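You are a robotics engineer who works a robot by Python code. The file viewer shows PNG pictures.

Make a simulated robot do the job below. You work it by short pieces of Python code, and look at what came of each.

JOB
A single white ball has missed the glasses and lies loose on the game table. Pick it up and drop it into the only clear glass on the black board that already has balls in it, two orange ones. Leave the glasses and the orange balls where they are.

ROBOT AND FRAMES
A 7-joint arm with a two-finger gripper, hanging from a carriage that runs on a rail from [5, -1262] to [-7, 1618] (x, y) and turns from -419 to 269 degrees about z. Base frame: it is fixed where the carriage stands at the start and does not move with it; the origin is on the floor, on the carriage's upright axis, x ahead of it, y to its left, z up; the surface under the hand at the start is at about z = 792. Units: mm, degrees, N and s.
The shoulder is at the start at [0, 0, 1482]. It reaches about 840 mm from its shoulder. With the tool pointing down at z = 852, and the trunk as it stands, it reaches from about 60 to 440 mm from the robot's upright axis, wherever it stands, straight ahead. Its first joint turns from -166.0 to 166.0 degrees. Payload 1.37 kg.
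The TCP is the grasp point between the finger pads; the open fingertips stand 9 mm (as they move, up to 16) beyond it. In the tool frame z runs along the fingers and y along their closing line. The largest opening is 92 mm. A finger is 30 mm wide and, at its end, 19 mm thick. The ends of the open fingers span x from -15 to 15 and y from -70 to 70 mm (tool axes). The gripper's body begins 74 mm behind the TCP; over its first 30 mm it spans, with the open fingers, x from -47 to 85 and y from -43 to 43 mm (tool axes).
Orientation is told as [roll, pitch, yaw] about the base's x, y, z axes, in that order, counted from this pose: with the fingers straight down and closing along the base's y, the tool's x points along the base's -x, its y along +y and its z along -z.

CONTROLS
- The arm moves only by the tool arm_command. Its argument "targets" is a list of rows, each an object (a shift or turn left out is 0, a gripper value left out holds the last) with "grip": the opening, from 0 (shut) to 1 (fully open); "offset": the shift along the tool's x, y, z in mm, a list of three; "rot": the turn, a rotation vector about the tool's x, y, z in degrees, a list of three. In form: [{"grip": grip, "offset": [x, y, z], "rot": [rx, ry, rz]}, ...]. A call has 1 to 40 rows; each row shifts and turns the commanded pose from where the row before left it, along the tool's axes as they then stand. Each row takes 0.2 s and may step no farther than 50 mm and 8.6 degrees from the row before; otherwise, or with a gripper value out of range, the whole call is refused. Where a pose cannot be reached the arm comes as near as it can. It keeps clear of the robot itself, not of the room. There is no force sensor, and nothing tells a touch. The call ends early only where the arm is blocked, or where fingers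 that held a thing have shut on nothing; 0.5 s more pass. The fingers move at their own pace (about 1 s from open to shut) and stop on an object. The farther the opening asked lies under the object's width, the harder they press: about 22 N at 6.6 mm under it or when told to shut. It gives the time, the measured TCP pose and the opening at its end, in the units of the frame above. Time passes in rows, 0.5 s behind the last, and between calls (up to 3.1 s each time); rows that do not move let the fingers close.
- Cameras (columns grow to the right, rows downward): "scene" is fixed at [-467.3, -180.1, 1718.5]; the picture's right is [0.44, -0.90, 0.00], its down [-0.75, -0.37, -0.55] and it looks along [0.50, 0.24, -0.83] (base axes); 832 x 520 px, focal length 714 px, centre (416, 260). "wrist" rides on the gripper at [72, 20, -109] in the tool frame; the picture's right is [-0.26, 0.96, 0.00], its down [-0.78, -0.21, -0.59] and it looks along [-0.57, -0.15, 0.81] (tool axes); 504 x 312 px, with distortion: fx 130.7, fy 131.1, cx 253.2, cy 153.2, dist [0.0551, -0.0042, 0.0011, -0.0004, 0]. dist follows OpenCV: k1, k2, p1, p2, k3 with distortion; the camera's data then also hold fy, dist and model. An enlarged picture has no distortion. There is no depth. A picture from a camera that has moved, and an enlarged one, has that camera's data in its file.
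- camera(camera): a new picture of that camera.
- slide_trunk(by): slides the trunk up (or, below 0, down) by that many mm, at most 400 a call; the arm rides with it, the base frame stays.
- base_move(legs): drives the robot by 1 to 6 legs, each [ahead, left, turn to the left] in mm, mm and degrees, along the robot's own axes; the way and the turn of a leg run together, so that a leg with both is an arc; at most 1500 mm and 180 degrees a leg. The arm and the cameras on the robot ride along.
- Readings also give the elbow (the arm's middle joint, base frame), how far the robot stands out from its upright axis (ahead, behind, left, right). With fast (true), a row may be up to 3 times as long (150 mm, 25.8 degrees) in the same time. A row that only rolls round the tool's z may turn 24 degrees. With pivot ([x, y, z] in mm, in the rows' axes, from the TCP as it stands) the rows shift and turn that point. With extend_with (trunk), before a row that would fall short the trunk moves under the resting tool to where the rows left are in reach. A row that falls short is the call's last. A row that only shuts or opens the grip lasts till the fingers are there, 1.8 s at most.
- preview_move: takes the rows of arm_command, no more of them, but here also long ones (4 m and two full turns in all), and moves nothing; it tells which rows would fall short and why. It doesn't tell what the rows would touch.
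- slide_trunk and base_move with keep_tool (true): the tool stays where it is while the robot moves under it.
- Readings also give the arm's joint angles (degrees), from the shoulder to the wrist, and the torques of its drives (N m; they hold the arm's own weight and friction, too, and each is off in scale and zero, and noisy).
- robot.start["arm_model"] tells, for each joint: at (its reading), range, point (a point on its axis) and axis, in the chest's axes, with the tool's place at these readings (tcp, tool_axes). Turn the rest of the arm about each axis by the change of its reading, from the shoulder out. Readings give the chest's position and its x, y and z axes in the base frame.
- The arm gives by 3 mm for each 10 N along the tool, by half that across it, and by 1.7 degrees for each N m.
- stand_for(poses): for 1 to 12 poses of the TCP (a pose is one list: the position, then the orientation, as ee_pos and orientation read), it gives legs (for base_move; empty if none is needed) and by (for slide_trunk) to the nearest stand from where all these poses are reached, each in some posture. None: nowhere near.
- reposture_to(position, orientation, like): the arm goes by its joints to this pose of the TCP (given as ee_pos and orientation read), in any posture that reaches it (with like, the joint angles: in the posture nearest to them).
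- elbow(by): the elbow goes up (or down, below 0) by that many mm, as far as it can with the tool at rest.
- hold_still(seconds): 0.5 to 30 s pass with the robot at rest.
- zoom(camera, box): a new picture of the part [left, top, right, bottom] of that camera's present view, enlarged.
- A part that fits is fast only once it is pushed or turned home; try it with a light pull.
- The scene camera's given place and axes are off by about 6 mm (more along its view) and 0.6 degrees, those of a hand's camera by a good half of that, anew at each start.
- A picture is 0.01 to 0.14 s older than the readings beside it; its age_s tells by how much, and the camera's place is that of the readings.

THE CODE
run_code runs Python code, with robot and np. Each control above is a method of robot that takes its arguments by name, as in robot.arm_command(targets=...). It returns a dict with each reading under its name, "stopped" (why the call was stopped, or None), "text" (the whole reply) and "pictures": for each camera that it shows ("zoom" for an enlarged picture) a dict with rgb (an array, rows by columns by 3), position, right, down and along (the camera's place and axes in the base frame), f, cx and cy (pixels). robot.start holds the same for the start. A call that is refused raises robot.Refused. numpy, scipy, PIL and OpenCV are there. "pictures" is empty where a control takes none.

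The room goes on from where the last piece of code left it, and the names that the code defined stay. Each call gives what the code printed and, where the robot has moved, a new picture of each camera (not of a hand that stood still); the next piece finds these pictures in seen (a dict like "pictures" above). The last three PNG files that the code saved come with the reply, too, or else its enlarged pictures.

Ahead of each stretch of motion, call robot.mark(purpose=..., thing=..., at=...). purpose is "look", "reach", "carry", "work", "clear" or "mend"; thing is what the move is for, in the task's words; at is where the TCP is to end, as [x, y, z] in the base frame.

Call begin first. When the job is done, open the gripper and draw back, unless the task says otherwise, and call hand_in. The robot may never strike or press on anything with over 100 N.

Request:
begin()

```text
The code runs in /workdir/runs/start0.
time_s: 0.0
ee_pos: [156.0, -254.8, 999.7]
orientation: [0.0, 0.0, 0.0]
finger_gap: 91.6
joint angles: [46.8, -22.3, 31.8, 93.9, 0.0, -103.4, -46.8]
joint torques: [0.27, 6.08, 9.73, 6.66, -1.06, -0.16, -0.01]
elbow: [-0.6, 1.1, 1191.5]
trunk travel left (down, up): [-521.0, 139.0]
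robot x, y, heading: [-0.1, -0.3, 0.0]
stands out: [325.0, 119.0, 123.0, 326.0]
chest position: [0.6, -0.8, 1481.7]
chest axes: [[1.0, 0.0, 0.0], [0.0, 1.0, 0.0], [0.0, 0.0, 1.0]]
at 0 s; pictures: scene, wrist
```

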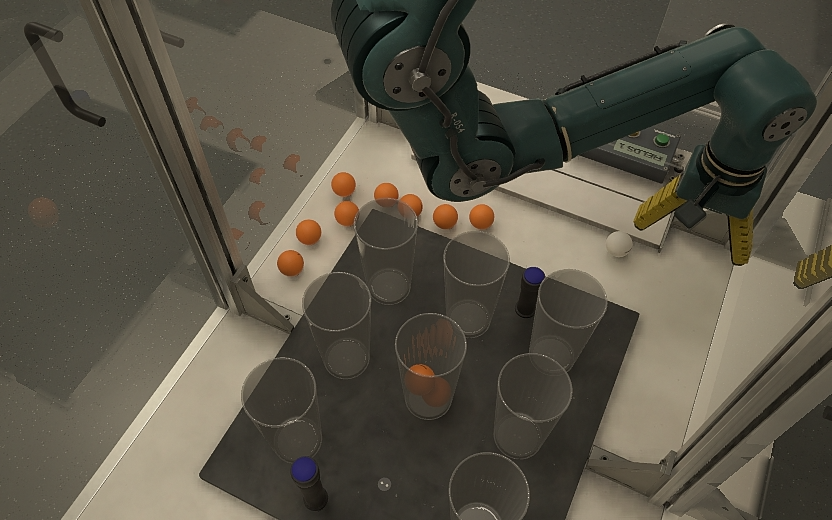

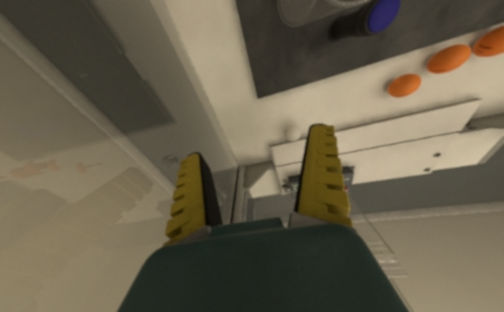

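```python
s=robot.start
print({k:v for k,v in s.items() if k not in('pictures',)})
for k,p in s['pictures'].items():
    print(k,{a:b for a,b in p.items() if a!='rgb'})
z1=robot.zoom(camera='scene',box=[560,160,760,285])
z2=robot.zoom(camera='scene',box=[330,295,540,426])
z3=robot.zoom(camera='wrist',box=[230,90,370,180])
```

```text
{'stopped': None, 'text': 'time_s: 0.0\nee_pos: [156.0, -254.8, 999.7]\norientation: [0.0, 0.0, 0.0]\nfinger_gap: 91.6\njoint angles: [46.8, -22.3, 31.8, 93.9, 0.0, -103.4, -46.8]\njoint torques: [0.27, 6.08, 9.73, 6.66, -1.06, -0.16, -0.01]\nelbow: [-0.6, 1.1, 1191.5]\ntrunk travel left (down, up): [-521.0, 139.0]\nrobot x, y, heading: [-0.1, -0.3, 0.0]\nstands out: [325.0, 119.0, 123.0, 326.0]\nchest position: [0.6, -0.8, 1481.7]\nchest axes: [[1.0, 0.0, 0.0], [0.0, 1.0, 0.0], [0.0, 0.0, 1.0]]', 'time_s': 0.0, 'ee_pos': [156.0, -254.8, 999.7], 'orientation': [0.0, 0.0, 0.0], 'finger_gap': 91.6, 'joint angles': [46.8, -22.3, 31.8, 93.9, 0.0, -103.4, -46.8], 'joint torques': [0.27, 6.08, 9.73, 6.66, -1.06, -0.16, -0.01], 'elbow': [-0.6, 1.1, 1191.5], 'trunk travel left (down, up)': [-521.0, 139.0], 'robot x, y, heading': [-0.1, -0.3, 0.0], 'stands out': [325.0, 119.0, 123.0, 326.0], 'chest position': [0.6, -0.8, 1481.7], 'chest axes': [[1.0, 0.0, 0.0], [0.0, 1.0, 0.0], [0.0, 0.0, 1.0]], 'arm_model': {'at': [46.84, -22.31, 31.82, 93.88, 0.0, -103.39, -46.83], 'range': [[-164.0, 164.0], [-66.0, 124.0], [-26.0, 95.0], [2.0, 147.0], [-164.0, 164.0], [-115.0, 115.0], [-172.0, 172.0]], 'point': [[0.0, 0.0, 98.3], [0.0, 0.0, 0.0], [-40.5, 43.2, -144.2], [0.8, -0.8, -292.1], [68.4, -72.9, -304.7], [156.1, -254.7, -258.8], [156.1, -254.7, -328.8]], 'axis': [[0.0, 0.0, -1.0], [-0.7294, -0.6841, 0.0], [-0.7294, -0.6841, 0.0], [-0.7294, -0.6841, 0.0],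 [0.6655, -0.7096, 0.2315], [-0.7294, -0.6841, 0.0001], [-0.0001, 0.0, -1.0]], 'slides': [False, False, False, False, False, False, False], 'tcp': [156.1, -254.7, -481.8], 'tool_axes': [[-1.0, 0.0001, 0.0001], [0.0001, 1.0, 0.0], [-0.0001, 0.0, -1.0]]}}
scene {'position': array([-467.3, -180.1, 1718.5]), 'right': array([ 0.4401, -0.898 ,  0.    ]), 'down': array([-0.7473, -0.3662, -0.5545]), 'along': array([ 0.4979,  0.244 , -0.8322]), 'f': 714.3, 'cx': 416.0, 'cy': 260.0, 'age_s': 0.119}
wrist {'position': array([  84.5, -234.7, 1108.5]), 'right': array([ 2.610e-01,  9.653e-01, -5.000e-04]), 'down': array([ 0.7792, -0.2103,  0.5905]), 'along': array([ 0.5699, -0.1545, -0.807 ]), 'f': 130.7, 'cx': 253.2, 'cy': 153.2, 'fy': 131.1, 'dist': array([ 0.0551, -0.0042,  0.0011, -0.0004,  0.    ]), 'model': 'radial', 'age_s': 0.044}
at 0 s; pictures: 002_zoom.png, 003_zoom.png, 004_zoom.png
```

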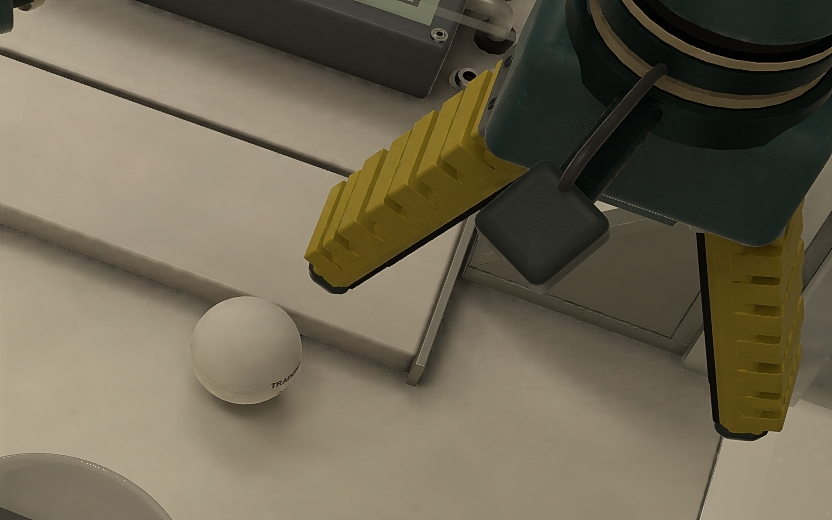

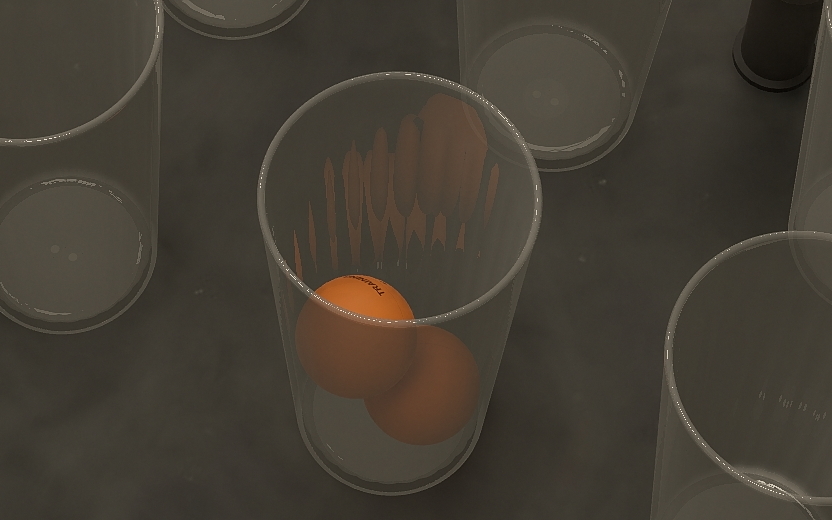

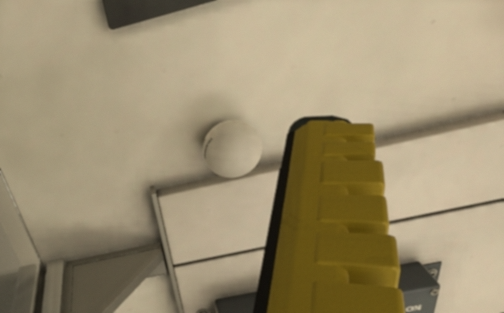

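```python
import cv2
from PIL import Image
def ray(p,u,v):
    if 'dist' in p and p['dist'] is not None:
        K=np.array([[p['f'],0,p['cx']],[0,p.get('fy',p['f']),p['cy']],[0,0,1]])
        x,y=cv2.undistortPointsIter(np.array([[[u,v]]],float),K,np.array(p['dist']),None,None,(3,200,1e-10))[0,0]
    else:
        x=(u-p['cx'])/p['f'];y=(v-p['cy'])/p.get('fy',p['f'])
    d=p['along']+x*p['right']+y*p['down']
    return np.array(p['position']),d/np.linalg.norm(d)
def atz(p,u,v,z):
    o,d=ray(p,u,v);return o+d*(z-o[2])/d[2]
def tri(*rays):
    A=np.zeros((3,3));b=np.zeros(3)
    for o,d in rays:
        M=np.eye(3)-np.outer(d,d);A+=M;b+=M@o
    X=np.linalg.solve(A,b)
    return X,[np.linalg.norm(np.cross(X-o,d)) for o,d in rays]
def proj(p,X):
    r=np.array(X)-p['position'];z=r@p['along'];x=r@p['right']/z;y=r@p['down']/z
    if 'dist' in p:
        k1,k2,p1,p2,k3=p['dist'];r2=x*x+y*y;k=1+k1*r2+k2*r2**2
        x,y=x*k+2*p1*x*y+p2*(r2+2*x*x),y*k+p1*(r2+2*y*y)+2*p2*x*y
    return np.array([p['cx']+p['f']*x,p['cy']+p.get('fy',p['f'])*y])
np.set_printoptions(precision=1,suppress=True)
Z1,Z2,Z3=[z['pictures']['zoom'] for z in (z1,z2,z3)]
for Z in(Z1,Z2,Z3): print({a:b for a,b in Z.items() if a!='rgb'})
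print(tri(ray(Z1,246.5,350),ray(Z3,232.5,148.5)))
o,d=ray(Z1,246.5,350); 
print('ball size',np.linalg.norm(atz(Z1,191,350,812)-atz(Z1,302,350,812)), atz(Z1,246.5,350,812),atz(Z3,232.5,148.5,812))
print('ledge corner',tri(ray(Z1,413,384),ray(Z3,152,187)))
S=s['pictures']['scene'];W=s['pictures']['wrist']
print('board corner',tri(ray(S,639,313),ray(Z3,110,28)))
print('blue',tri(ray(S,533.5,274),ray(W,385,12)))
z4=robot.zoom(camera='scene',box=[520,60,832,255])
z5=robot.zoom(camera='wrist',box=[150,40,400,195])
z6=robot.zoom(camera='scene',box=[520,200,832,395])
```

```text
{'position': array([-467.3, -180.1, 1718.5]), 'right': array([ 0.4, -0.9,  0. ]), 'down': array([-0.7, -0.4, -0.6]), 'along': array([ 0.5,  0.2, -0.8]), 'f': 2971.7, 'cx': -599.0, 'cy': 416.0, 'age_s': 0.119}
{'position': array([-467.3, -180.1, 1718.5]), 'right': array([ 0.4, -0.9,  0. ]), 'down': array([-0.7, -0.4, -0.6]), 'along': array([ 0.5,  0.2, -0.8]), 'f': 2830.2, 'cx': 340.7, 'cy': -138.2, 'age_s': 0.119}
{'position': array([  84.5, -234.7, 1108.5]), 'right': array([ 0.3,  1. , -0. ]), 'down': array([ 0.8, -0.2,  0.6]), 'along': array([ 0.6, -0.2, -0.8]), 'f': 460.1, 'cx': 94.6, 'cy': 218.9, 'age_s': 0.044}
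(array([ 269.4, -179.4,  783.6]), [np.float64(7.284293676864901), np.float64(7.284293676864763)])
ball size 41.30027586166426 [ 240.  -183.8  812. ] [ 259.2 -179.5  812. ]
ledge corner (array([ 362.9, -248.9,  675. ]), [np.float64(4.578537471632795), np.float64(4.578537471632845)])
board corner (array([ 168.7, -248. ,  760.7]), [np.float64(1.7633070207705572), np.float64(1.7633070207706842)])
blue (array([ 87. , -88. , 885.4]), [np.float64(5.793353302779509), np.float64(5.793353302779475)])
at 0 s; pictures: 005_zoom.png, 006_zoom.png, 007_zoom.png
```

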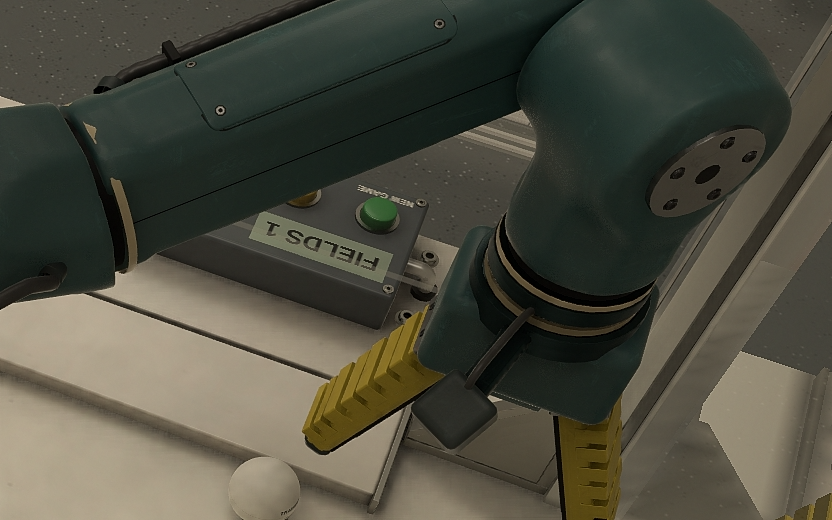

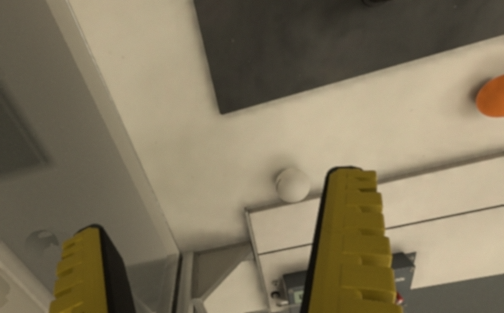

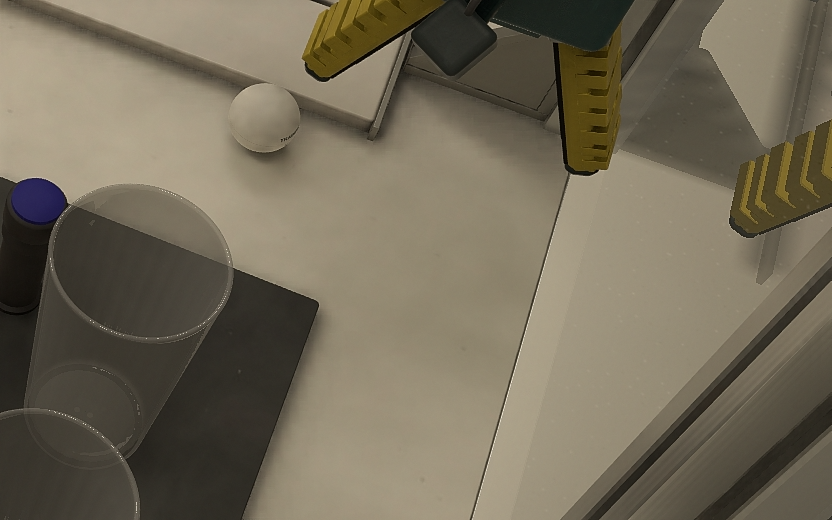

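```python
from scipy.optimize import least_squares
from scipy.ndimage import map_coordinates, gaussian_filter
def zoomat(cam,u,v,w):
    h=w*0.625 if cam=='scene' else w*312/504
    return robot.zoom(camera=cam,box=[u-w/2,v-h/2,u+w/2,v+h/2])['pictures']['zoom']
def edgepts(Z,c,r,band=0.25,n=72,sig=1.0):
    im=gaussian_filter(Z['rgb'].astype(float),(sig,sig,0));P=[]
    rs=np.linspace(r*(1-band),r*(1+band),101)
    for a in np.linspace(0,2*np.pi,n,endpoint=False):
        xs=c[0]+rs*np.cos(a);ys=c[1]+rs*np.sin(a)
        v=np.stack([map_coordinates(im[...,k],[ys,xs],order=1) for k in range(3)],1)
        g=np.linalg.norm(np.gradient(v,axis=0),axis=1);i=g.argmax();P.append((xs[i],ys[i]))
    return np.array(P)
def conefit(Z,P):
    D=np.array([ray(Z,*p)[1] for p in P]);m=D.mean(0);m/=np.linalg.norm(m)
    e1=np.cross(m,[0,1,0]);e1/=np.linalg.norm(e1);e2=np.cross(m,e1)
    def ax(x):
        a=m+x[0]*e1+x[1]*e2;return a/np.linalg.norm(a)
    f=lambda x:(np.arccos(D@ax(x))-x[2])*Z['f']
    r=least_squares(f,[0,0,np.arccos(D@m).mean()],loss='cauchy',f_scale=0.5)
    return ax(r.x),r.x[2],np.median(abs(r.fun))
def ball(Z,c,r,band=.25,R=20):
    P=edgepts(Z,c,r,band);a,t,e=conefit(Z,P);return Z['position']+a*R/np.sin(t),a,t,e
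np.set_printoptions(precision=3,suppress=True)
print('white scene',ball(Z1,(246.5,350),55,.12))
print('white wrist',ball(Z3,(232.5,148.5),29,.2))
OB={}
for uv in [(482,216),(445,216),(343,184),(308,232),(290,263)]:
    Z=zoomat('scene',*uv,140)
    b=ball(Z,(416,260),75,.2);OB[uv]=b;print(uv,b)
ZW=zoomat('wrist',430,65,140)
ZW2=zoomat('wrist',345,45,140)
```

```text
white scene (array([ 238.619, -183.338,  813.536]), array([ 0.615, -0.003, -0.788]), np.float64(0.01742653450079968), np.float64(0.18636580012109033))
white wrist (array([ 254.903, -181.532,  819.067]), array([ 0.501,  0.156, -0.851]), np.float64(0.058848490911997946), np.float64(0.3617967069076631))
(482, 216) (array([194.201,  27.83 , 813.338]), array([ 0.58 ,  0.182, -0.794]), np.float64(0.017541136589389262), np.float64(0.20545375587573067))
(445, 216) (array([169.428,  80.074, 812.801]), array([ 0.56 ,  0.229, -0.796]), np.float64(0.01758674252444813), np.float64(0.14267782471620674))
(343, 184) (array([155.229, 257.336, 813.794]), array([ 0.527,  0.37 , -0.765]), np.float64(0.01691970114614115), np.float64(0.1347692317017015))
(308, 232) (array([ 46.854, 258.772, 814.137]), array([ 0.455,  0.389, -0.801]), np.float64(0.017714365570830046), np.float64(0.1930925439114415))
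(290, 263) (array([-15.538, 253.208, 814.756]), array([ 0.411,  0.394, -0.822]), np.float64(0.018193362125349947), np.float64(0.16283191819898912))
at 0 s; pictures: 012_zoom.png, 013_zoom.png, 014_zoom.png
```

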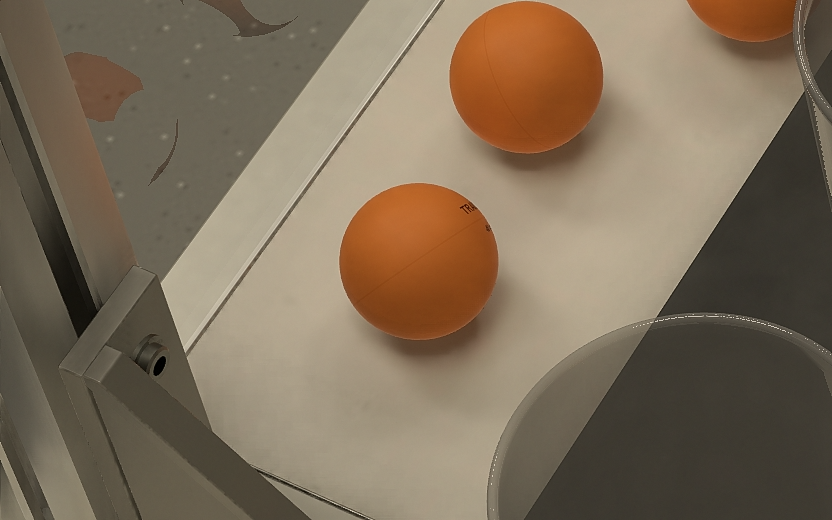

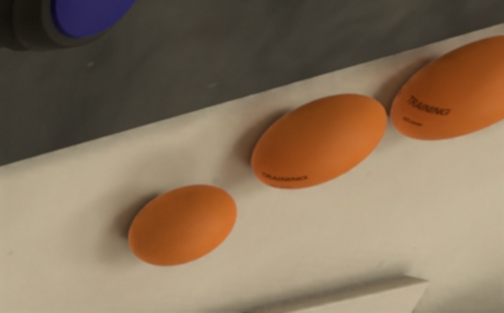

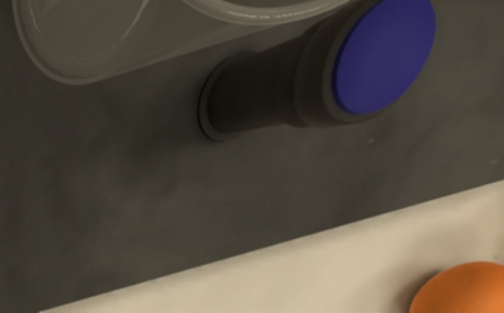

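```python
def maskball(Z,seed):
    im=Z['rgb'].astype(float);m=((im[...,0]-im[...,2])/(im[...,0]+im[...,2]+1)>0.42).astype(np.uint8)
    n,l=cv2.connectedComponents(m);mm=(l==l[seed[1],seed[0]]).astype(np.uint8)
    c=max(cv2.findContours(mm,cv2.RETR_EXTERNAL,cv2.CHAIN_APPROX_NONE)[0],key=len)[:,0,:].astype(float)
    a,t,e=conefit(Z,c);return Z['position']+a*20/np.sin(t),a,t,e
for sd in[(182,225),(318,140)]:
    b=maskball(ZW,sd);print(b, ZW['position']+b[1]*(812-ZW['position'][2])/b[1][2])
tcp=np.array(s['ee_pos'])
for sg in(1,-1):
    for yy in(46,65):
        X=tcp+[0,sg*yy,-9];print(sg,yy,proj(Z1,X),proj(W,X),proj(Z3,X))
print('wristcam in Z1',proj(Z1,W['position']))
Z4=z4['pictures']['zoom']
print('wrist center',proj(Z4,[156.7,-255.5,1481.7-258.8]), [proj(Z4,np.array([156.7,-255.5,1481.7-258.8])+k*np.array([-0.7294,-0.6841,0])) for k in (30,40,50,60)])
print('elbow',[proj(S,np.array([1.4,-1.6,1481.7-292.1])+k*np.array([-0.7294,-0.6841,0])) for k in (0,30,40,50,60)])
print('j3',[proj(S,np.array([-39.9,42.4,1481.7-144.2])+k*np.array([-0.7294,-0.6841,0])) for k in (0,30,40,50,60,70)])
A=zoomat('scene',650,215,140);B=zoomat('scene',740,235,140);C=zoomat('wrist',258,165,200)
```

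```text
(array([215.584,  37.484, 806.823]), array([ 0.307,  0.638, -0.707]), np.float64(0.04686231611073527), np.float64(0.2304002103427576)) [213.335  32.813 812.   ]
(array([150.494,  -8.49 , 914.79 ]), array([ 0.216,  0.742, -0.635]), np.float64(0.06561215841225349), np.float64(6.9807371501699755)) [185.513 111.546 812.   ]
1 46 [382.029 246.929] [296.832 133.902] [247.215 151.549]
1 65 [321.556 225.157] [316.977 129.226] [316.17 135.75]
-1 46 [683.791 355.576] [212.62  153.261] [-47.458 219.066]
-1 65 [748.026 378.703] [196.966 156.826] [-101.308  231.405]
wristcam in Z1 [528.835 206.874]
wrist center [648.029  90.293] [array([693.726, 146.07 ]), array([709.431, 165.239]), array([725.381, 184.708]), array([741.582, 204.484])]
elbow [array([461.804, 138.122]), array([471.807, 159.672]), array([475.243, 167.075]), array([478.732, 174.591]), array([482.275, 182.223])]
j3 [array([401.686,  28.147]), array([412.346,  51.661]), array([416.033,  59.794]), array([419.791,  68.082]), array([423.62 ,  76.529]), array([427.524,  85.139])]
at 0 s; pictures: 015_zoom.png, 016_zoom.png, 017_zoom.png
```

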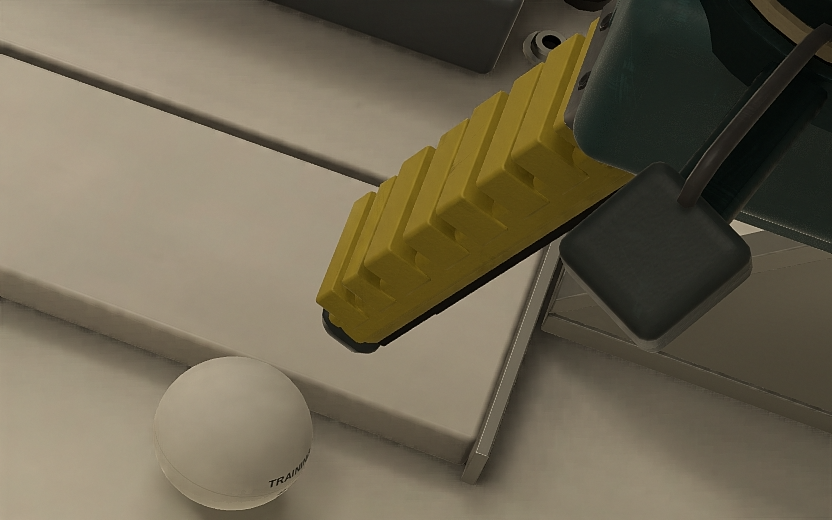

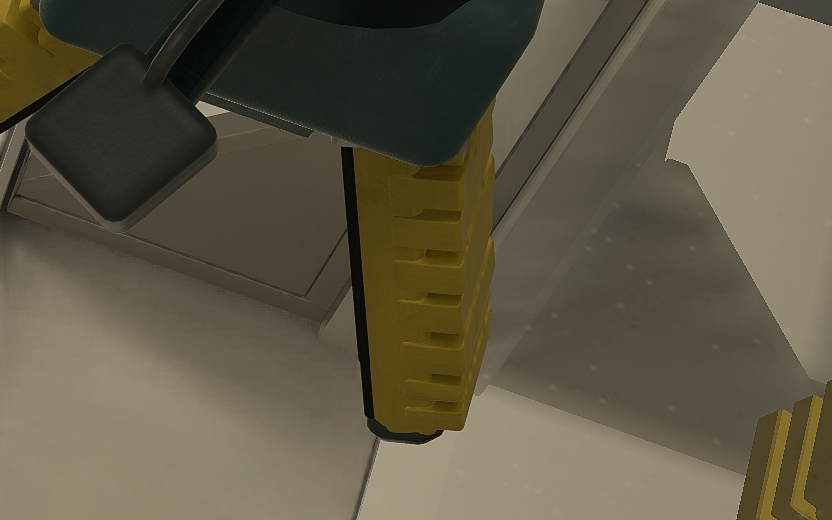

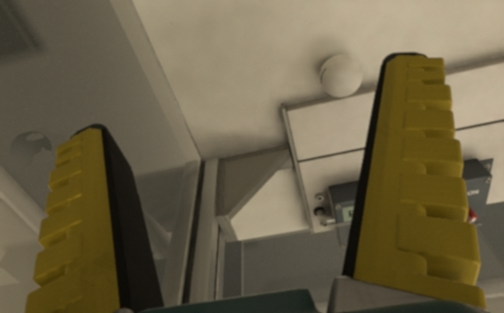

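```python
def atx(p,u,v,x):
    o,d=ray(p,u,v);return o+d*(x-o[0])/d[0]
for x in(141,144):
  print('x',x)
  for nm,p,uv in[('S +y inner',A,(380,348)),('S +y tip',A,(355,353)),('S +y outer',A,(317,300)),('S -y inner',B,(368,428)),('S -y tip',B,(400,443)),('S -y outer',B,(463,430)),
                 ('W +y inner',C,(383,62)),('W +y tip',C,(400,53)),('W +y outer',C,(444,58)),('W -y inner',C,(104,127)),('W -y tip',C,(88,125)),('W -y outer',C,(57,146))]:
    print(nm,atx(p,*uv,x)-tcp)
print('ledge corner',atz(Z1,413,384,792),atz(Z3,152,187,792))
Z5=z5['pictures']['zoom'];Z6=z6['pictures']['zoom']
print('board corner',atz(Z6,319,302,802),atz(Z3,110,28,802))
print('wall', atz(Z6,566,178,792),atz(Z6,471,518,792),atz(Z5,180,252,792),atz(Z5,60,0,792))
print('ledge', atz(Z6,0,10,792),atz(Z6,367,134,792),atz(Z5,500,156,800),atz(Z5,249,212,800))
```

```text
x 141
S +y inner [-15.     50.127 -15.623]
S +y tip [-15.     54.437 -20.05 ]
S +y outer [-15.     66.031  -7.84 ]
S -y inner [-15.    -61.979 -18.107]
S -y tip [-15.    -68.964 -19.112]
S -y outer [-15.    -77.788  -8.305]
W +y inner [-15.     51.781  10.343]
W +y tip [-15.     58.158   7.174]
W +y outer [-15.     67.378  16.256]
W -y inner [-15.    -46.608  10.301]
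W -y tip [-15.    -54.838   6.084]
W -y outer [-15.    -63.199  15.907]
x 144
S +y inner [-12.     50.006 -19.245]
S +y tip [-12.     54.337 -23.694]
S +y outer [-12.     65.988 -11.423]
S -y inner [-12.    -62.654 -21.741]
S -y tip [-12.    -69.673 -22.752]
S -y outer [-12.    -78.54  -11.891]
W +y inner [-12.     53.463   5.115]
W +y tip [-12.     60.178   1.778]
W +y outer [-12.     69.888  11.342]
W -y inner [-12.    -50.15    5.071]
W -y tip [-12.    -58.817   0.63 ]
W -y outer [-12.    -67.622  10.975]
ledge corner [ 268.112 -244.99   792.   ] [ 289.193 -241.975  792.   ]
board corner [ 141.185 -247.671  802.   ] [ 158.891 -244.878  802.   ]
wall [ 291.291 -353.803  792.   ] [  57.426 -355.803  792.   ] [ 342.593 -355.038  792.   ] [  29.715 -360.673  792.   ]
ledge [262.13  -13.123 792.   ] [ 270.811 -241.596  792.   ] [291.598  62.342 800.   ] [ 292.149 -238.285  800.   ]
at 0 s; pictures: none, as the robot has not moved
```

```python
from scipy.spatial.transform import Rotation as Rot
wb_s=ball(Z1,(246.5,350),55,.12);wb_w=ball(Z3,(232.5,148.5),29,.2);ob_w=maskball(ZW,(182,225))
def corr(p,x):
    q=dict(p);R=Rot.from_rotvec(np.radians(x[3:6])).as_matrix()
    q['position']=p['position']+x[:3]
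    for k in('right','down','along'):q[k]=R@p[k]
    return q
def res(x):
    cs,cw=x[:6],x[6:12];zb=x[12];r=[cs[:3]/6,cs[3:]/.5,cw[:3]/2.5,cw[3:]/.3,[(zb-812)/2]]
    Rs=Rot.from_rotvec(np.radians(cs[3:]));Rw=Rot.from_rotvec(np.radians(cw[3:]))
    os_=S['position']+cs[:3];ow=W['position']+cw[:3]
    def ds(d,X,sg):r.append(np.cross(Rs.apply(d),X-os_)/sg)
    def dw(d,X,sg):r.append(np.cross(Rw.apply(d),X-ow)/sg)
    X=np.array([*x[13:15],zb]);ds(wb_s[1],X,.4);dw(wb_w[1],X,.7)
    X=np.array([*x[15:17],zb]);ds(OB[(482,216)][1],X,.4);dw(ob_w[1],X,.7)
    for b in list(OB.values())+[wb_s]:
        r.append([((os_+Rs.apply(b[1])*x[26]/np.sin(b[2]))[2]-zb)/1.5])
    r.append([(x[26]-20)/.1])
    X=x[17:20];ds(ray(Z6,319,302)[1],X,1.2);dw(ray(Z3,110,28)[1],X,1.2)
    X=np.array([*x[20:22],zb-20]);ds(ray(Z1,413,384)[1],X,1.5);dw(ray(Z3,152,187)[1],X,1.5)
    fx,fy,fz=x[23:26];r.append([(fx+13)/2,(fy-69.5)/1,x[22]])
    for sg,a,b in[(1,ray(A,317,300),ray(C,444,58)),(-1,ray(B,463,430),ray(C,57,146))]:
        X=tcp+[fx,sg*fy,fz];ds(a[1],X,1);dw(b[1],X,1)
    return np.concatenate(r)
x0=np.r_[np.zeros(12),812,258,-180,213,33,158,-245,802,289,-242,0,-12,69,10,20]
fit=least_squares(res,x0);X_=fit.x
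print(X_[:6],X_[6:12],X_[12:]);print(fit.cost,abs(fit.fun).max());print(np.sqrt(np.diag(np.linalg.inv(fit.jac.T@fit.jac)))[12:])
CS=X_[:6];CW=X_[6:12]
G1=zoomat('scene',430,366,190);G2=zoomat('scene',565,322,190)
```

```text
[ 8.768  3.595 -1.435 -0.077 -0.368  0.117] [-1.865 -0.61  -0.697  0.151  0.031  0.061] [ 812.605  256.365 -179.661  210.756   32.357  156.157 -244.294  804.267
  285.755 -241.422    0.     -12.781   70.216    8.174   20.069]
4.070510049199829 1.4613975603097937
[1.729 2.494 0.96  2.542 1.403 2.989 1.181 5.09  2.888 1.439 1.    1.609
 0.64  2.403 0.074]
at 0 s; pictures: 018_zoom.png, 019_zoom.png
```

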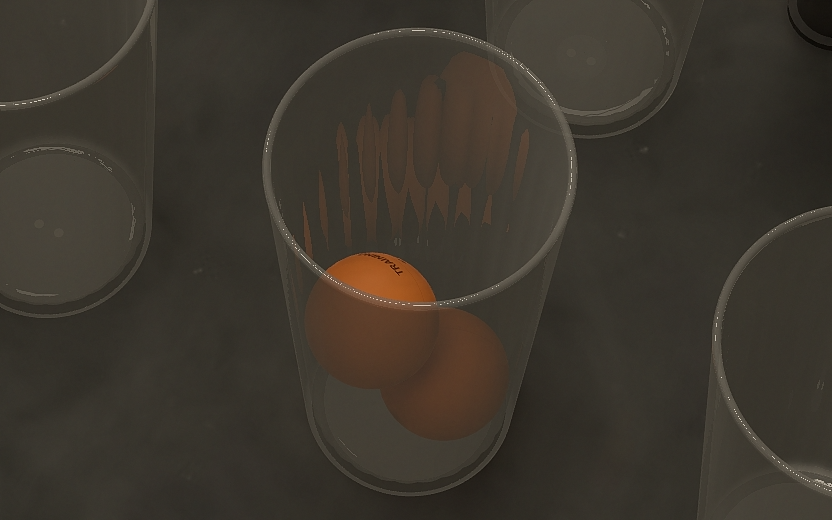

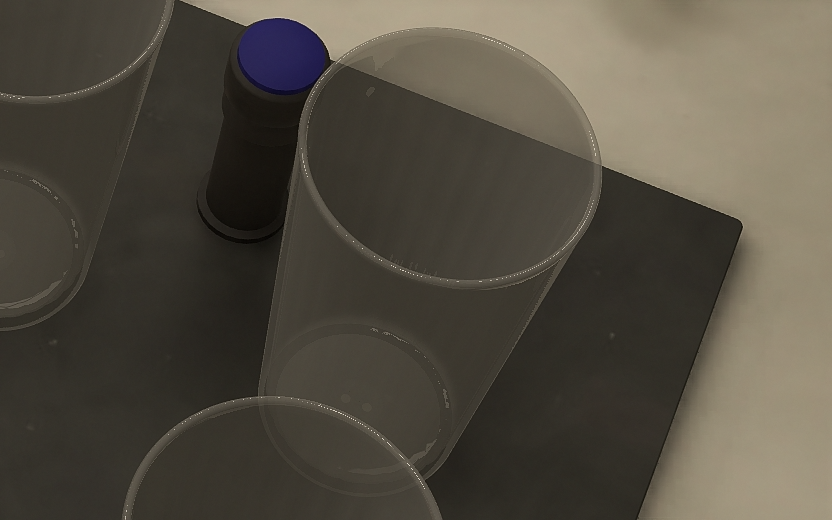

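```python
def circ(P):
    P=np.array(P)[:,:2];A_=np.c_[2*P,np.ones(len(P))];x=np.linalg.lstsq(A_,(P**2).sum(1),rcond=None)[0]
    return np.r_[x[:2],np.sqrt(x[2]+x[0]**2+x[1]**2)]
g1=corr(G1,CS);g2=corr(G2,CS)
rim1=[(420,27),(262,165),(577,172),(420,310),(310,66),(530,70),(310,268),(530,272)]
rim1=[(420,27),(262,165),(577,172),(420,310)]
ft1=[(410,497),(308,415),(512,425),(340,470),(480,472)]
rim2=[(435,27),(298,140),(602,178),(465,290)]
ft2=[(258,395),(368,496),(440,468),(290,465)]
for g,rim,ft in[(g1,rim1,ft1),(g2,rim2,ft2)]:
    for z in(798,804):print('foot',z,circ([atz(g,*p,z) for p in ft]))
    for z in(920,930,940,950):print('rim',z,circ([atz(g,*p,z) for p in rim]))
print(ball(g1,(372,320),67,.15),ball(g1,(444,373),65,.15))
Sc=corr(S,CS)
for uv in[(386,223),(476,258),(337,301),(279,392),(534,387),(489,490)]:print(uv,atz(Sc,*uv,935))
print('box',atz(corr(Z4,CS),381,330,805),atz(corr(C,CW),335,225,805))
print(robot.stand_for(poses=[[256,-180,812,0,0,0],[256,-180,1000,0,0,0]]))
print(robot.stand_for(poses=[[-75,-15,970,0,0,0]]))
print(robot.preview_move(targets=[{'offset':[-100,75,100]},{'offset':[0,0,88]},{'offset':[0,0,-190]},{'offset':[331,165,0]},{'offset':[0,0,40]}])['text'])
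```

```text
foot 798 [-97.571 -22.429  32.778]
foot 804 [-99.928 -23.435  32.564]
rim 920 [-80.666 -14.526  44.914]
rim 930 [-85.406 -16.559  44.351]
rim 940 [-90.147 -18.591  43.787]
rim 950 [-94.888 -20.623  43.224]
foot 798 [  38.607 -151.841   32.846]
foot 804 [  35.362 -152.002   32.631]
rim 920 [  61.746 -150.9     45.152]
rim 930 [  55.219 -151.221   44.585]
rim 940 [  48.691 -151.542   44.019]
rim 950 [  42.164 -151.863   43.452]
(array([-105.411,  -11.922,  860.664]), array([ 0.375,  0.175, -0.91 ]), np.float64(0.02125890318724446), np.float64(0.2259734012402227)) (array([-97.825, -32.833, 827.488]), array([ 0.372,  0.148, -0.917]), np.float64(0.020606888785776045), np.float64(0.288298021317852))
(386, 223) [ 52.071 117.227 935.   ]
(476, 258) [ 53.707 -16.215 935.   ]
(337, 301) [-85.376 115.668 935.   ]
(279, 392) [-223.346  114.983  935.   ]
(534, 387) [ -84.654 -151.057  935.   ]
(489, 490) [-219.246 -150.472  935.   ]
box [ 413.728 -208.309  805.   ] [ 497.165 -207.178  805.   ]
{'stopped': None, 'text': 'legs: []\nby: -100.0', 'legs': [], 'by': -100.0, 'pictures': {}}
{'stopped': None, 'text': 'legs: []\nby: 0.0', 'legs': [], 'by': 0.0, 'pictures': {}}
would fall short: row 4, 5 (row 4: joint 2, 4 at its end (1 is at the shoulder); short by 99.0 mm and 0.0 degrees; another posture of the arm reaches the last pose; with extend_with the robot looks for a place from which the rows are in reach)
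at 0 s; pictures: scene, wrist
```

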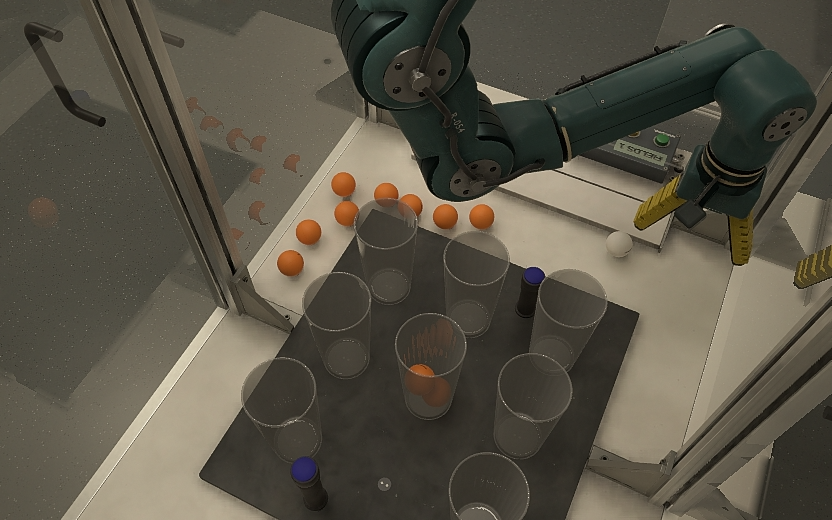

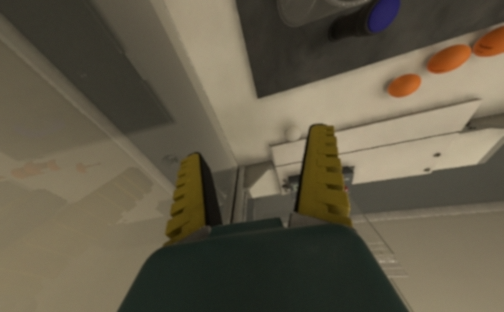

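```python
from scipy.interpolate import CubicSpline
R0=np.diag([-1.,1,-1])
def Rt(o): return Rot.from_euler('xyz',o,degrees=True).as_matrix()@R0
def mkrows(p0,R_0,poses,grips=None):
    rows=[];p=np.array(p0,float);R=R_0
    for i,(q,yaw) in enumerate(poses):
        Rn=Rt([0,0,yaw]);q=np.array(q,float)
        row={'offset':[float(v) for v in R.T@(q-p)],'rot':[float(v) for v in Rot.from_matrix(R.T@Rn).as_rotvec(degrees=True)]}
        if grips is not None: row['grip']=float(grips[i])
        rows.append(row);p=q;R=Rn
    return rows
for zc in(1010,1000):
  for yw in(0,-60):
    P=[([256,-180,880],0),([256,-180,813],0),([250,-180,960],0),([150,-185,zc],yw*.2),([30,-160,zc],yw*.5),([-60,-100,zc],yw*.8),([-98.5,-22.5,zc],yw),([-98.5,-22.5,982],yw)]
    print(zc,yw,robot.preview_move(targets=mkrows(tcp,R0,P))['text'])
_=robot.zoom(camera='wrist',box=[220,110,504,286]);_=robot.zoom(camera='scene',box=[330,20,730,270]);_=robot.zoom(camera='wrist',box=[220,140,400,252])
```

```text
1010 0 every row is in reach
1010 -60 every row is in reach
1000 0 every row is in reach
1000 -60 every row is in reach
at 0 s; pictures: scene, wrist, 028_zoom.png, 029_zoom.png, 030_zoom.png
```

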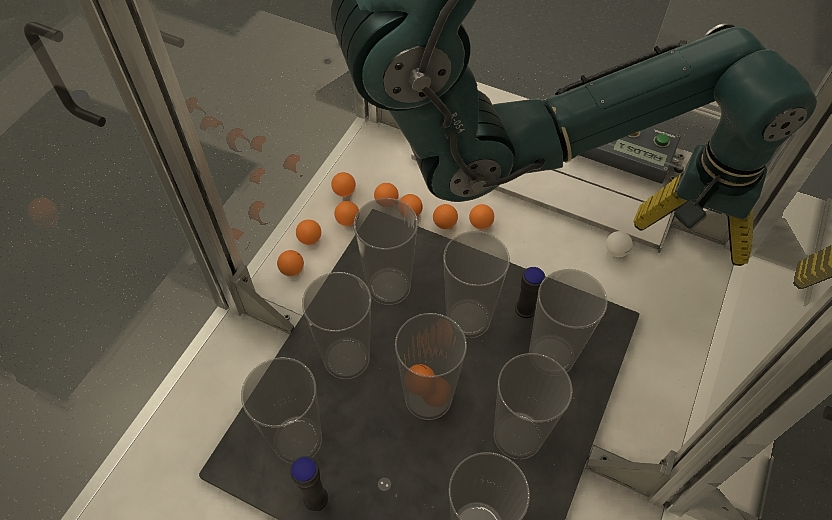

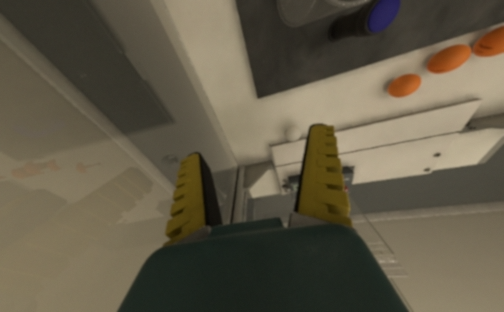

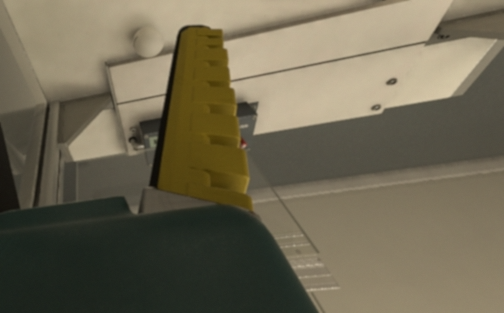

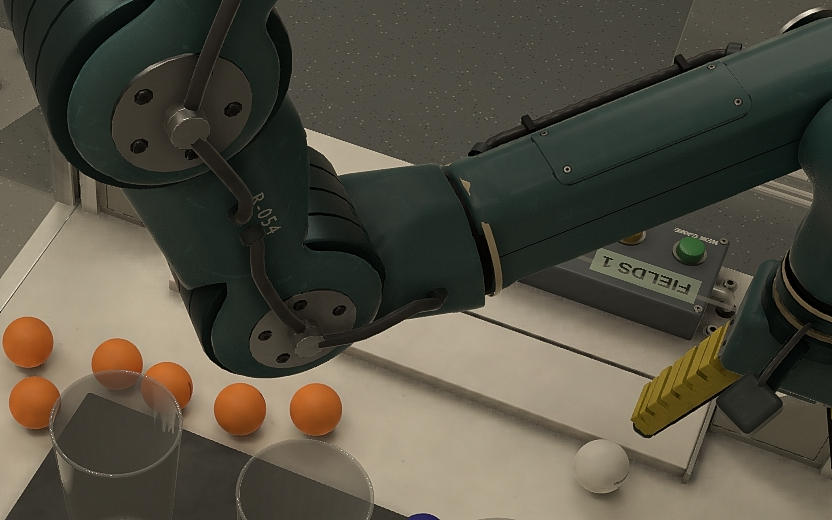

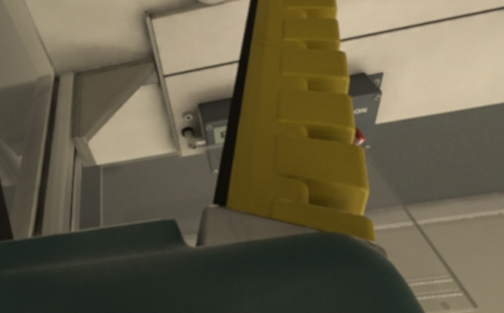

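```python
def save(Z,name,lo=None,hi=None,sc=1):
    im=Z['rgb'].astype(float);lo=np.percentile(im,1) if lo is None else lo;hi=np.percentile(im,99.5) if hi is None else hi
    im=(np.clip((im-lo)/(hi-lo),0,1)*255).astype(np.uint8)
    if sc!=1: im=cv2.resize(im,None,fx=sc,fy=sc,interpolation=cv2.INTER_CUBIC)
    Image.fromarray(im).save(name)
P1=zoomat('scene',680,140,160);P2=zoomat('wrist',296,192,60);P3=zoomat('wrist',372,232,170)
save(P1,'p1.png');save(P2,'p2.png',sc=2);save(P3,'p3.png',sc=2)
```

```text
at 0 s; pictures: p1.png, p2.png, p3.png
```

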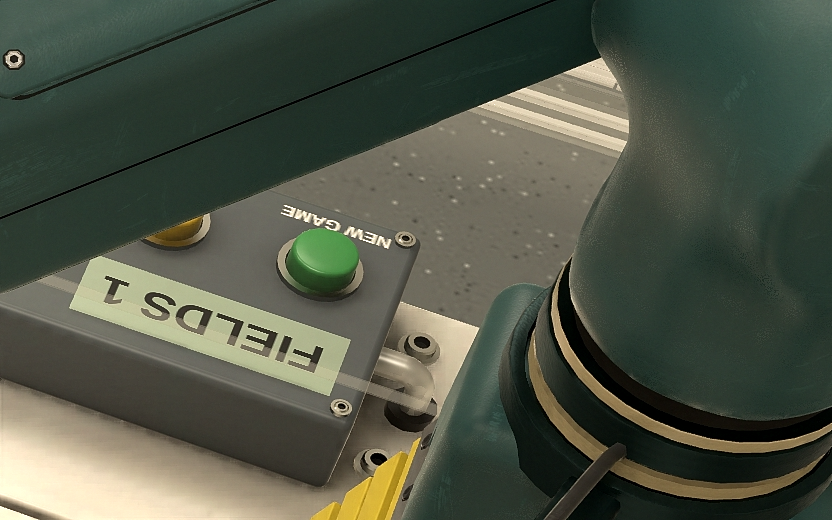

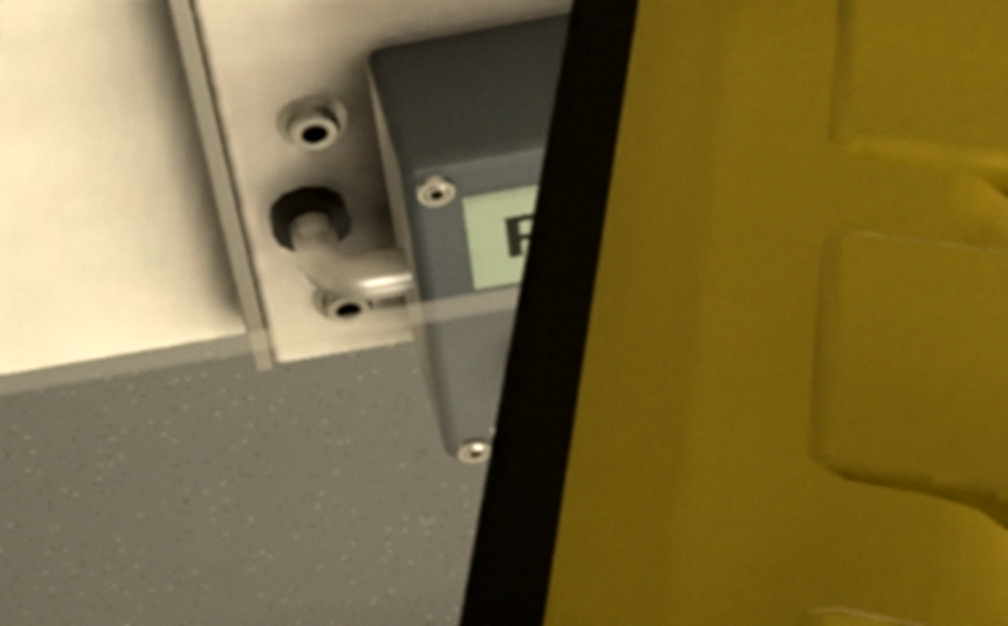

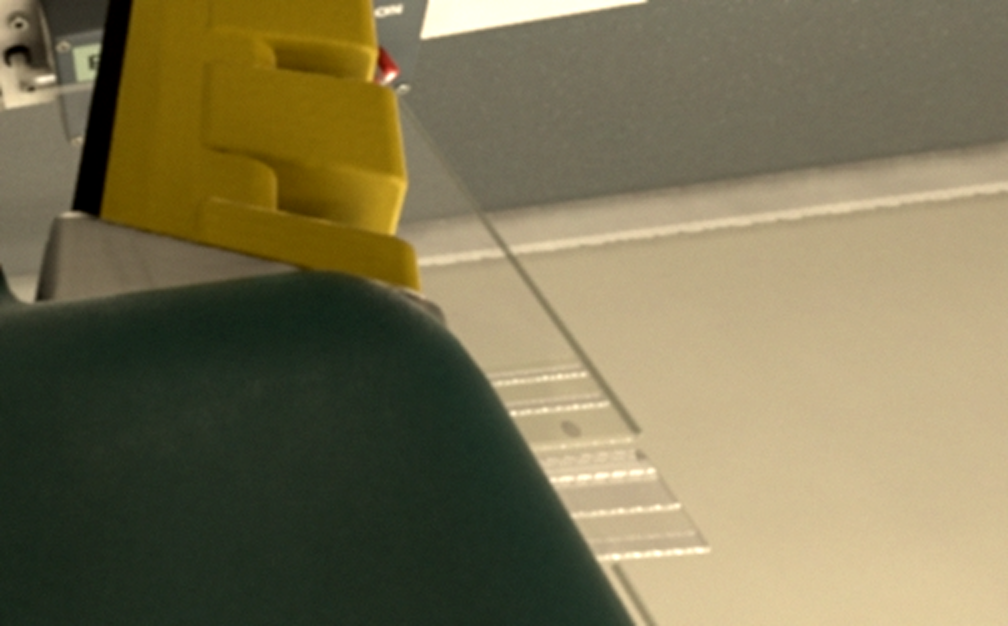

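```python
p1=corr(P1,CS);p2=corr(P2,CW);p3=corr(P3,CW)
def xz(a,b):
    (o1,d1),(o2,d2)=a,b
    t=np.linalg.solve(np.array([[d1[0],-d2[0]],[d1[2],-d2[2]]]),(o2-o1)[[0,2]]);return o1+t[0]*d1,o2+t[1]*d2
print('pane lower edge',xz(ray(p1,380,391),ray(p2,450/2,309/2)))
print('box screw',tri(ray(p1,341,408),ray(p2,436/2,191/2)),tri(ray(p1,405,239),ray(p2,474/2,451/2)))
print('plate screw',tri(ray(p1,376,459),ray(p2,314/2,132/2)))
print('rail',xz(ray(p1,560,137),ray(p3,540/2,372/2)))
for x in(330,350,370):
    print(x,[atx(p3,u/2,v/2,x) for u,v in[(410,110),(585,370),(637,432),(708,549),(620,570),(650,620)]])
```

```text
pane lower edge (array([ 359.713, -208.827,  906.012]), array([ 359.713, -211.591,  906.012]))
box screw (array([ 413.076, -202.91 ,  841.58 ]), [np.float64(0.7615065980528785), np.float64(0.7615065980528946)]) (array([ 491.631, -202.622,  842.929]), [np.float64(1.1075451780946644), np.float64(1.1075451780947463)])
plate screw (array([ 430.371, -220.113,  808.195]), [np.float64(1.2101571724558402), np.float64(1.2101571724559539)])
rail (array([ 355.748, -223.754, 1017.511]), array([ 355.748, -116.749, 1017.511]))
330 [array([ 330.   , -117.845,  954.981]), array([ 330.   , -118.723, 1026.55 ]), array([ 330.   , -116.968, 1039.101]), array([ 330.   , -118.696, 1059.085]), array([ 330.   , -136.115, 1061.291]), array([ 330.   , -136.183, 1068.74 ])]
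350 [array([ 350.   , -108.348,  942.625]), array([ 350.   , -109.297, 1019.981]), array([ 350.   , -107.399, 1033.546]), array([ 350.   , -109.267, 1055.146]), array([ 350.   , -128.095, 1057.53 ]), array([ 350.   , -128.168, 1065.582])]
370 [array([370.   , -98.851, 930.268]), array([ 370.   ,  -99.871, 1013.411]), array([ 370.   ,  -97.831, 1027.991]), array([ 370.   ,  -99.839, 1051.207]), array([ 370.   , -120.075, 1053.77 ]), array([ 370.   , -120.153, 1062.424])]
at 0 s; pictures: none, as the robot has not moved
```

```python
def mkrows(p0,o0,poses,grips=None):
    rows=[];p=np.array(p0,float);R=Rt(o0)
    for i,(q,o) in enumerate(poses):
        Rn=Rt(o);q=np.array(q,float)
        row={'offset':[float(v) for v in R.T@(q-p)],'rot':[float(v) for v in Rot.from_matrix(R.T@Rn).as_rotvec(degrees=True)]}
        if grips is not None and grips[i] is not None: row['grip']=float(grips[i])
        rows.append(row);p=q;R=Rn
    return rows
from math import comb
def bez(C_,t):
    n=len(C_)-1;return sum(comb(n,i)*t**i*(1-t)**(n-i)*np.array(c,float) for i,c in enumerate(C_))
ease=lambda t:3*t*t-2*t**3
BALL=np.array([256.4,-179.7,812.6]);og=np.array([0,-10.,0]);tz=Rt(og)[:,2];print(tz)
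pre=BALL-65*tz
N=10;ts=[ease((i+1)/N) for i in range(N)]
poses=[(bez([tcp,pre-75*tz,pre],t),og*t) for t in ts]
rows=mkrows(tcp,[0,0,0],poses,[None]*3+[0.8]*7)
pv=robot.preview_move(targets=rows+[{'offset':[0,0,66]}]);print(pv['text'])
if 'every row' in pv['text']:
    robot.mark(purpose='reach',thing='white ball',at=[float(v) for v in BALL])
    r=robot.arm_command(targets=rows);print(r['text'])
```

```text
[ 0.174  0.    -0.985]
every row is in reach
time_s: 2.5
ee_pos: [244.7, -179.5, 877.7]
orientation: [0.2, -10.0, -0.2]
finger_gap: 74.3
joint angles: [28.4, -19.3, 19.9, 81.1, 5.1, -73.0, -29.4]
joint torques: [0.14, 6.39, 8.87, 6.54, -0.91, 0.08, 0.07]
elbow: [-13.7, 6.9, 1179.4]
joints allow a turn about the tool's z of: [200.0, -140.0]
trunk travel left (down, up): [-521.0, 139.0]
robot x, y, heading: [-0.1, -0.3, 0.0]
stands out: [325.0, 123.0, 97.0, 238.0]
chest position: [0.6, -0.8, 1481.7]
chest axes: [[1.0, 0.0, 0.0], [0.0, 1.0, 0.0], [0.0, 0.0, 1.0]]
at 2 s; pictures: scene, wrist
```

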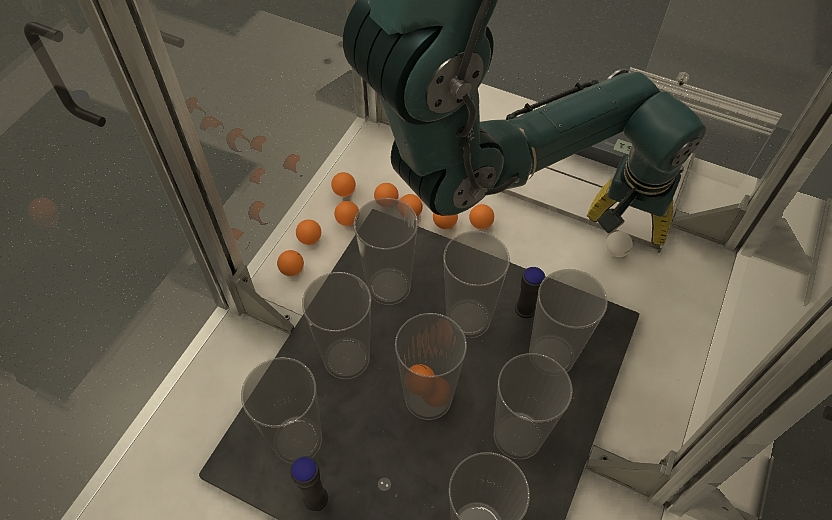

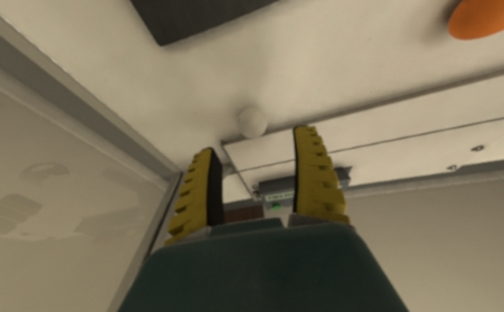

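```python
W2=seen['wrist'];Q=zoomat('wrist',252,122,90)
q=corr(Q,CW)
print(proj(q,BALL))
b2=ball(q,(252,156),84,.15);print(b2)
print(tri((q['position'],b2[1]),(Sc['position'],Rot.from_rotvec(np.radians(CS[3:])).apply(wb_s[1]))))
print(q['position']+b2[1]*(812.5-q['position'][2])/b2[1][2])
Q2=zoomat('wrist',258,150,160)
```

```text
[258.655 171.321]
(array([ 250.371, -179.8  ,  817.755]), array([ 0.532, -0.107, -0.84 ]), np.float64(0.10914235605011403), np.float64(0.16023573195642618))
(array([ 245.956, -179.169,  825.309]), [np.float64(0.4386748965518955), np.float64(0.4386748965519031)])
[ 253.698 -180.471  812.5  ]
at 2 s; pictures: 038_zoom.png, 039_zoom.png
```

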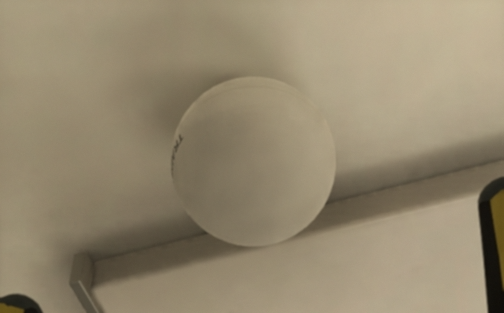

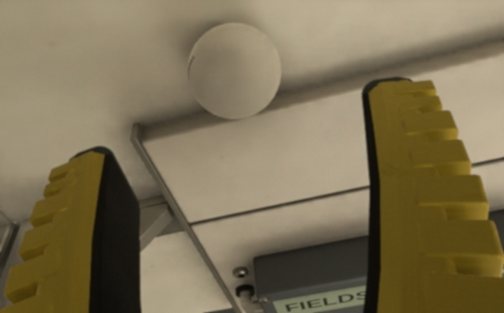

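```python
a_=corr(A,CS);b_=corr(B,CS)
n=atx(a_,317,300,tcp[0]-12.8);f=atz(a_,356,199,n[2]);print(n-tcp,f-tcp)
n=atx(b_,463,430,tcp[0]-12.8);f=atz(b_,490,335,n[2]);print(n-tcp,f-tcp)
w2=corr(W2,CW);q2=corr(Q2,CW)
print('board corner',tri(ray(w2,161,46),ray(corr(Z3,CW),110,28),ray(corr(Z6,CS),319,302)))
print('ledge top',atz(q,100,288,807),atz(q,470,187,807),'foot',atz(q,97,260,796),atz(q,75,254,796),atz(q,450,160,796))
p=np.array(r['ee_pos']);Rr=Rt(r['orientation'])
for X in(b2[0],[253.7,-180.5,812.5]):print(Rr.T@(X-p))
for uv in[(432,83),(52,170),(364,92),(110,152)]:
    o,d=ray(q2,*uv);o=Rr.T@(o-p);d=Rr.T@d;print(o+d*(12.8-o[0])/d[0])
E=zoomat('scene',630,225,140)
```

```text
[-12.8    70.054   7.911] [17.105 70.388  7.911]
[-12.8   -71.056   7.987] [ 13.311 -71.141   7.987]
board corner (array([ 154.955, -243.523,  804.743]), [np.float64(2.278368332679663), np.float64(1.415091580773743), np.float64(0.8940433839559717)])
ledge top [ 285.509 -236.333  807.   ] [ 281.736 -126.603  807.   ] foot [ 283.422 -237.581  796.   ] [ 279.246 -242.914  796.   ] [ 279.371 -129.29   796.   ]
[ 4.823 -0.49  60.018]
[ 2.455 -1.198 65.769]
[12.8   58.778 -1.973]
[ 12.8   -58.849  -0.524]
[12.8   41.158  1.971]
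[ 12.8   -39.231   2.188]
at 2 s; pictures: 040_zoom.png
```

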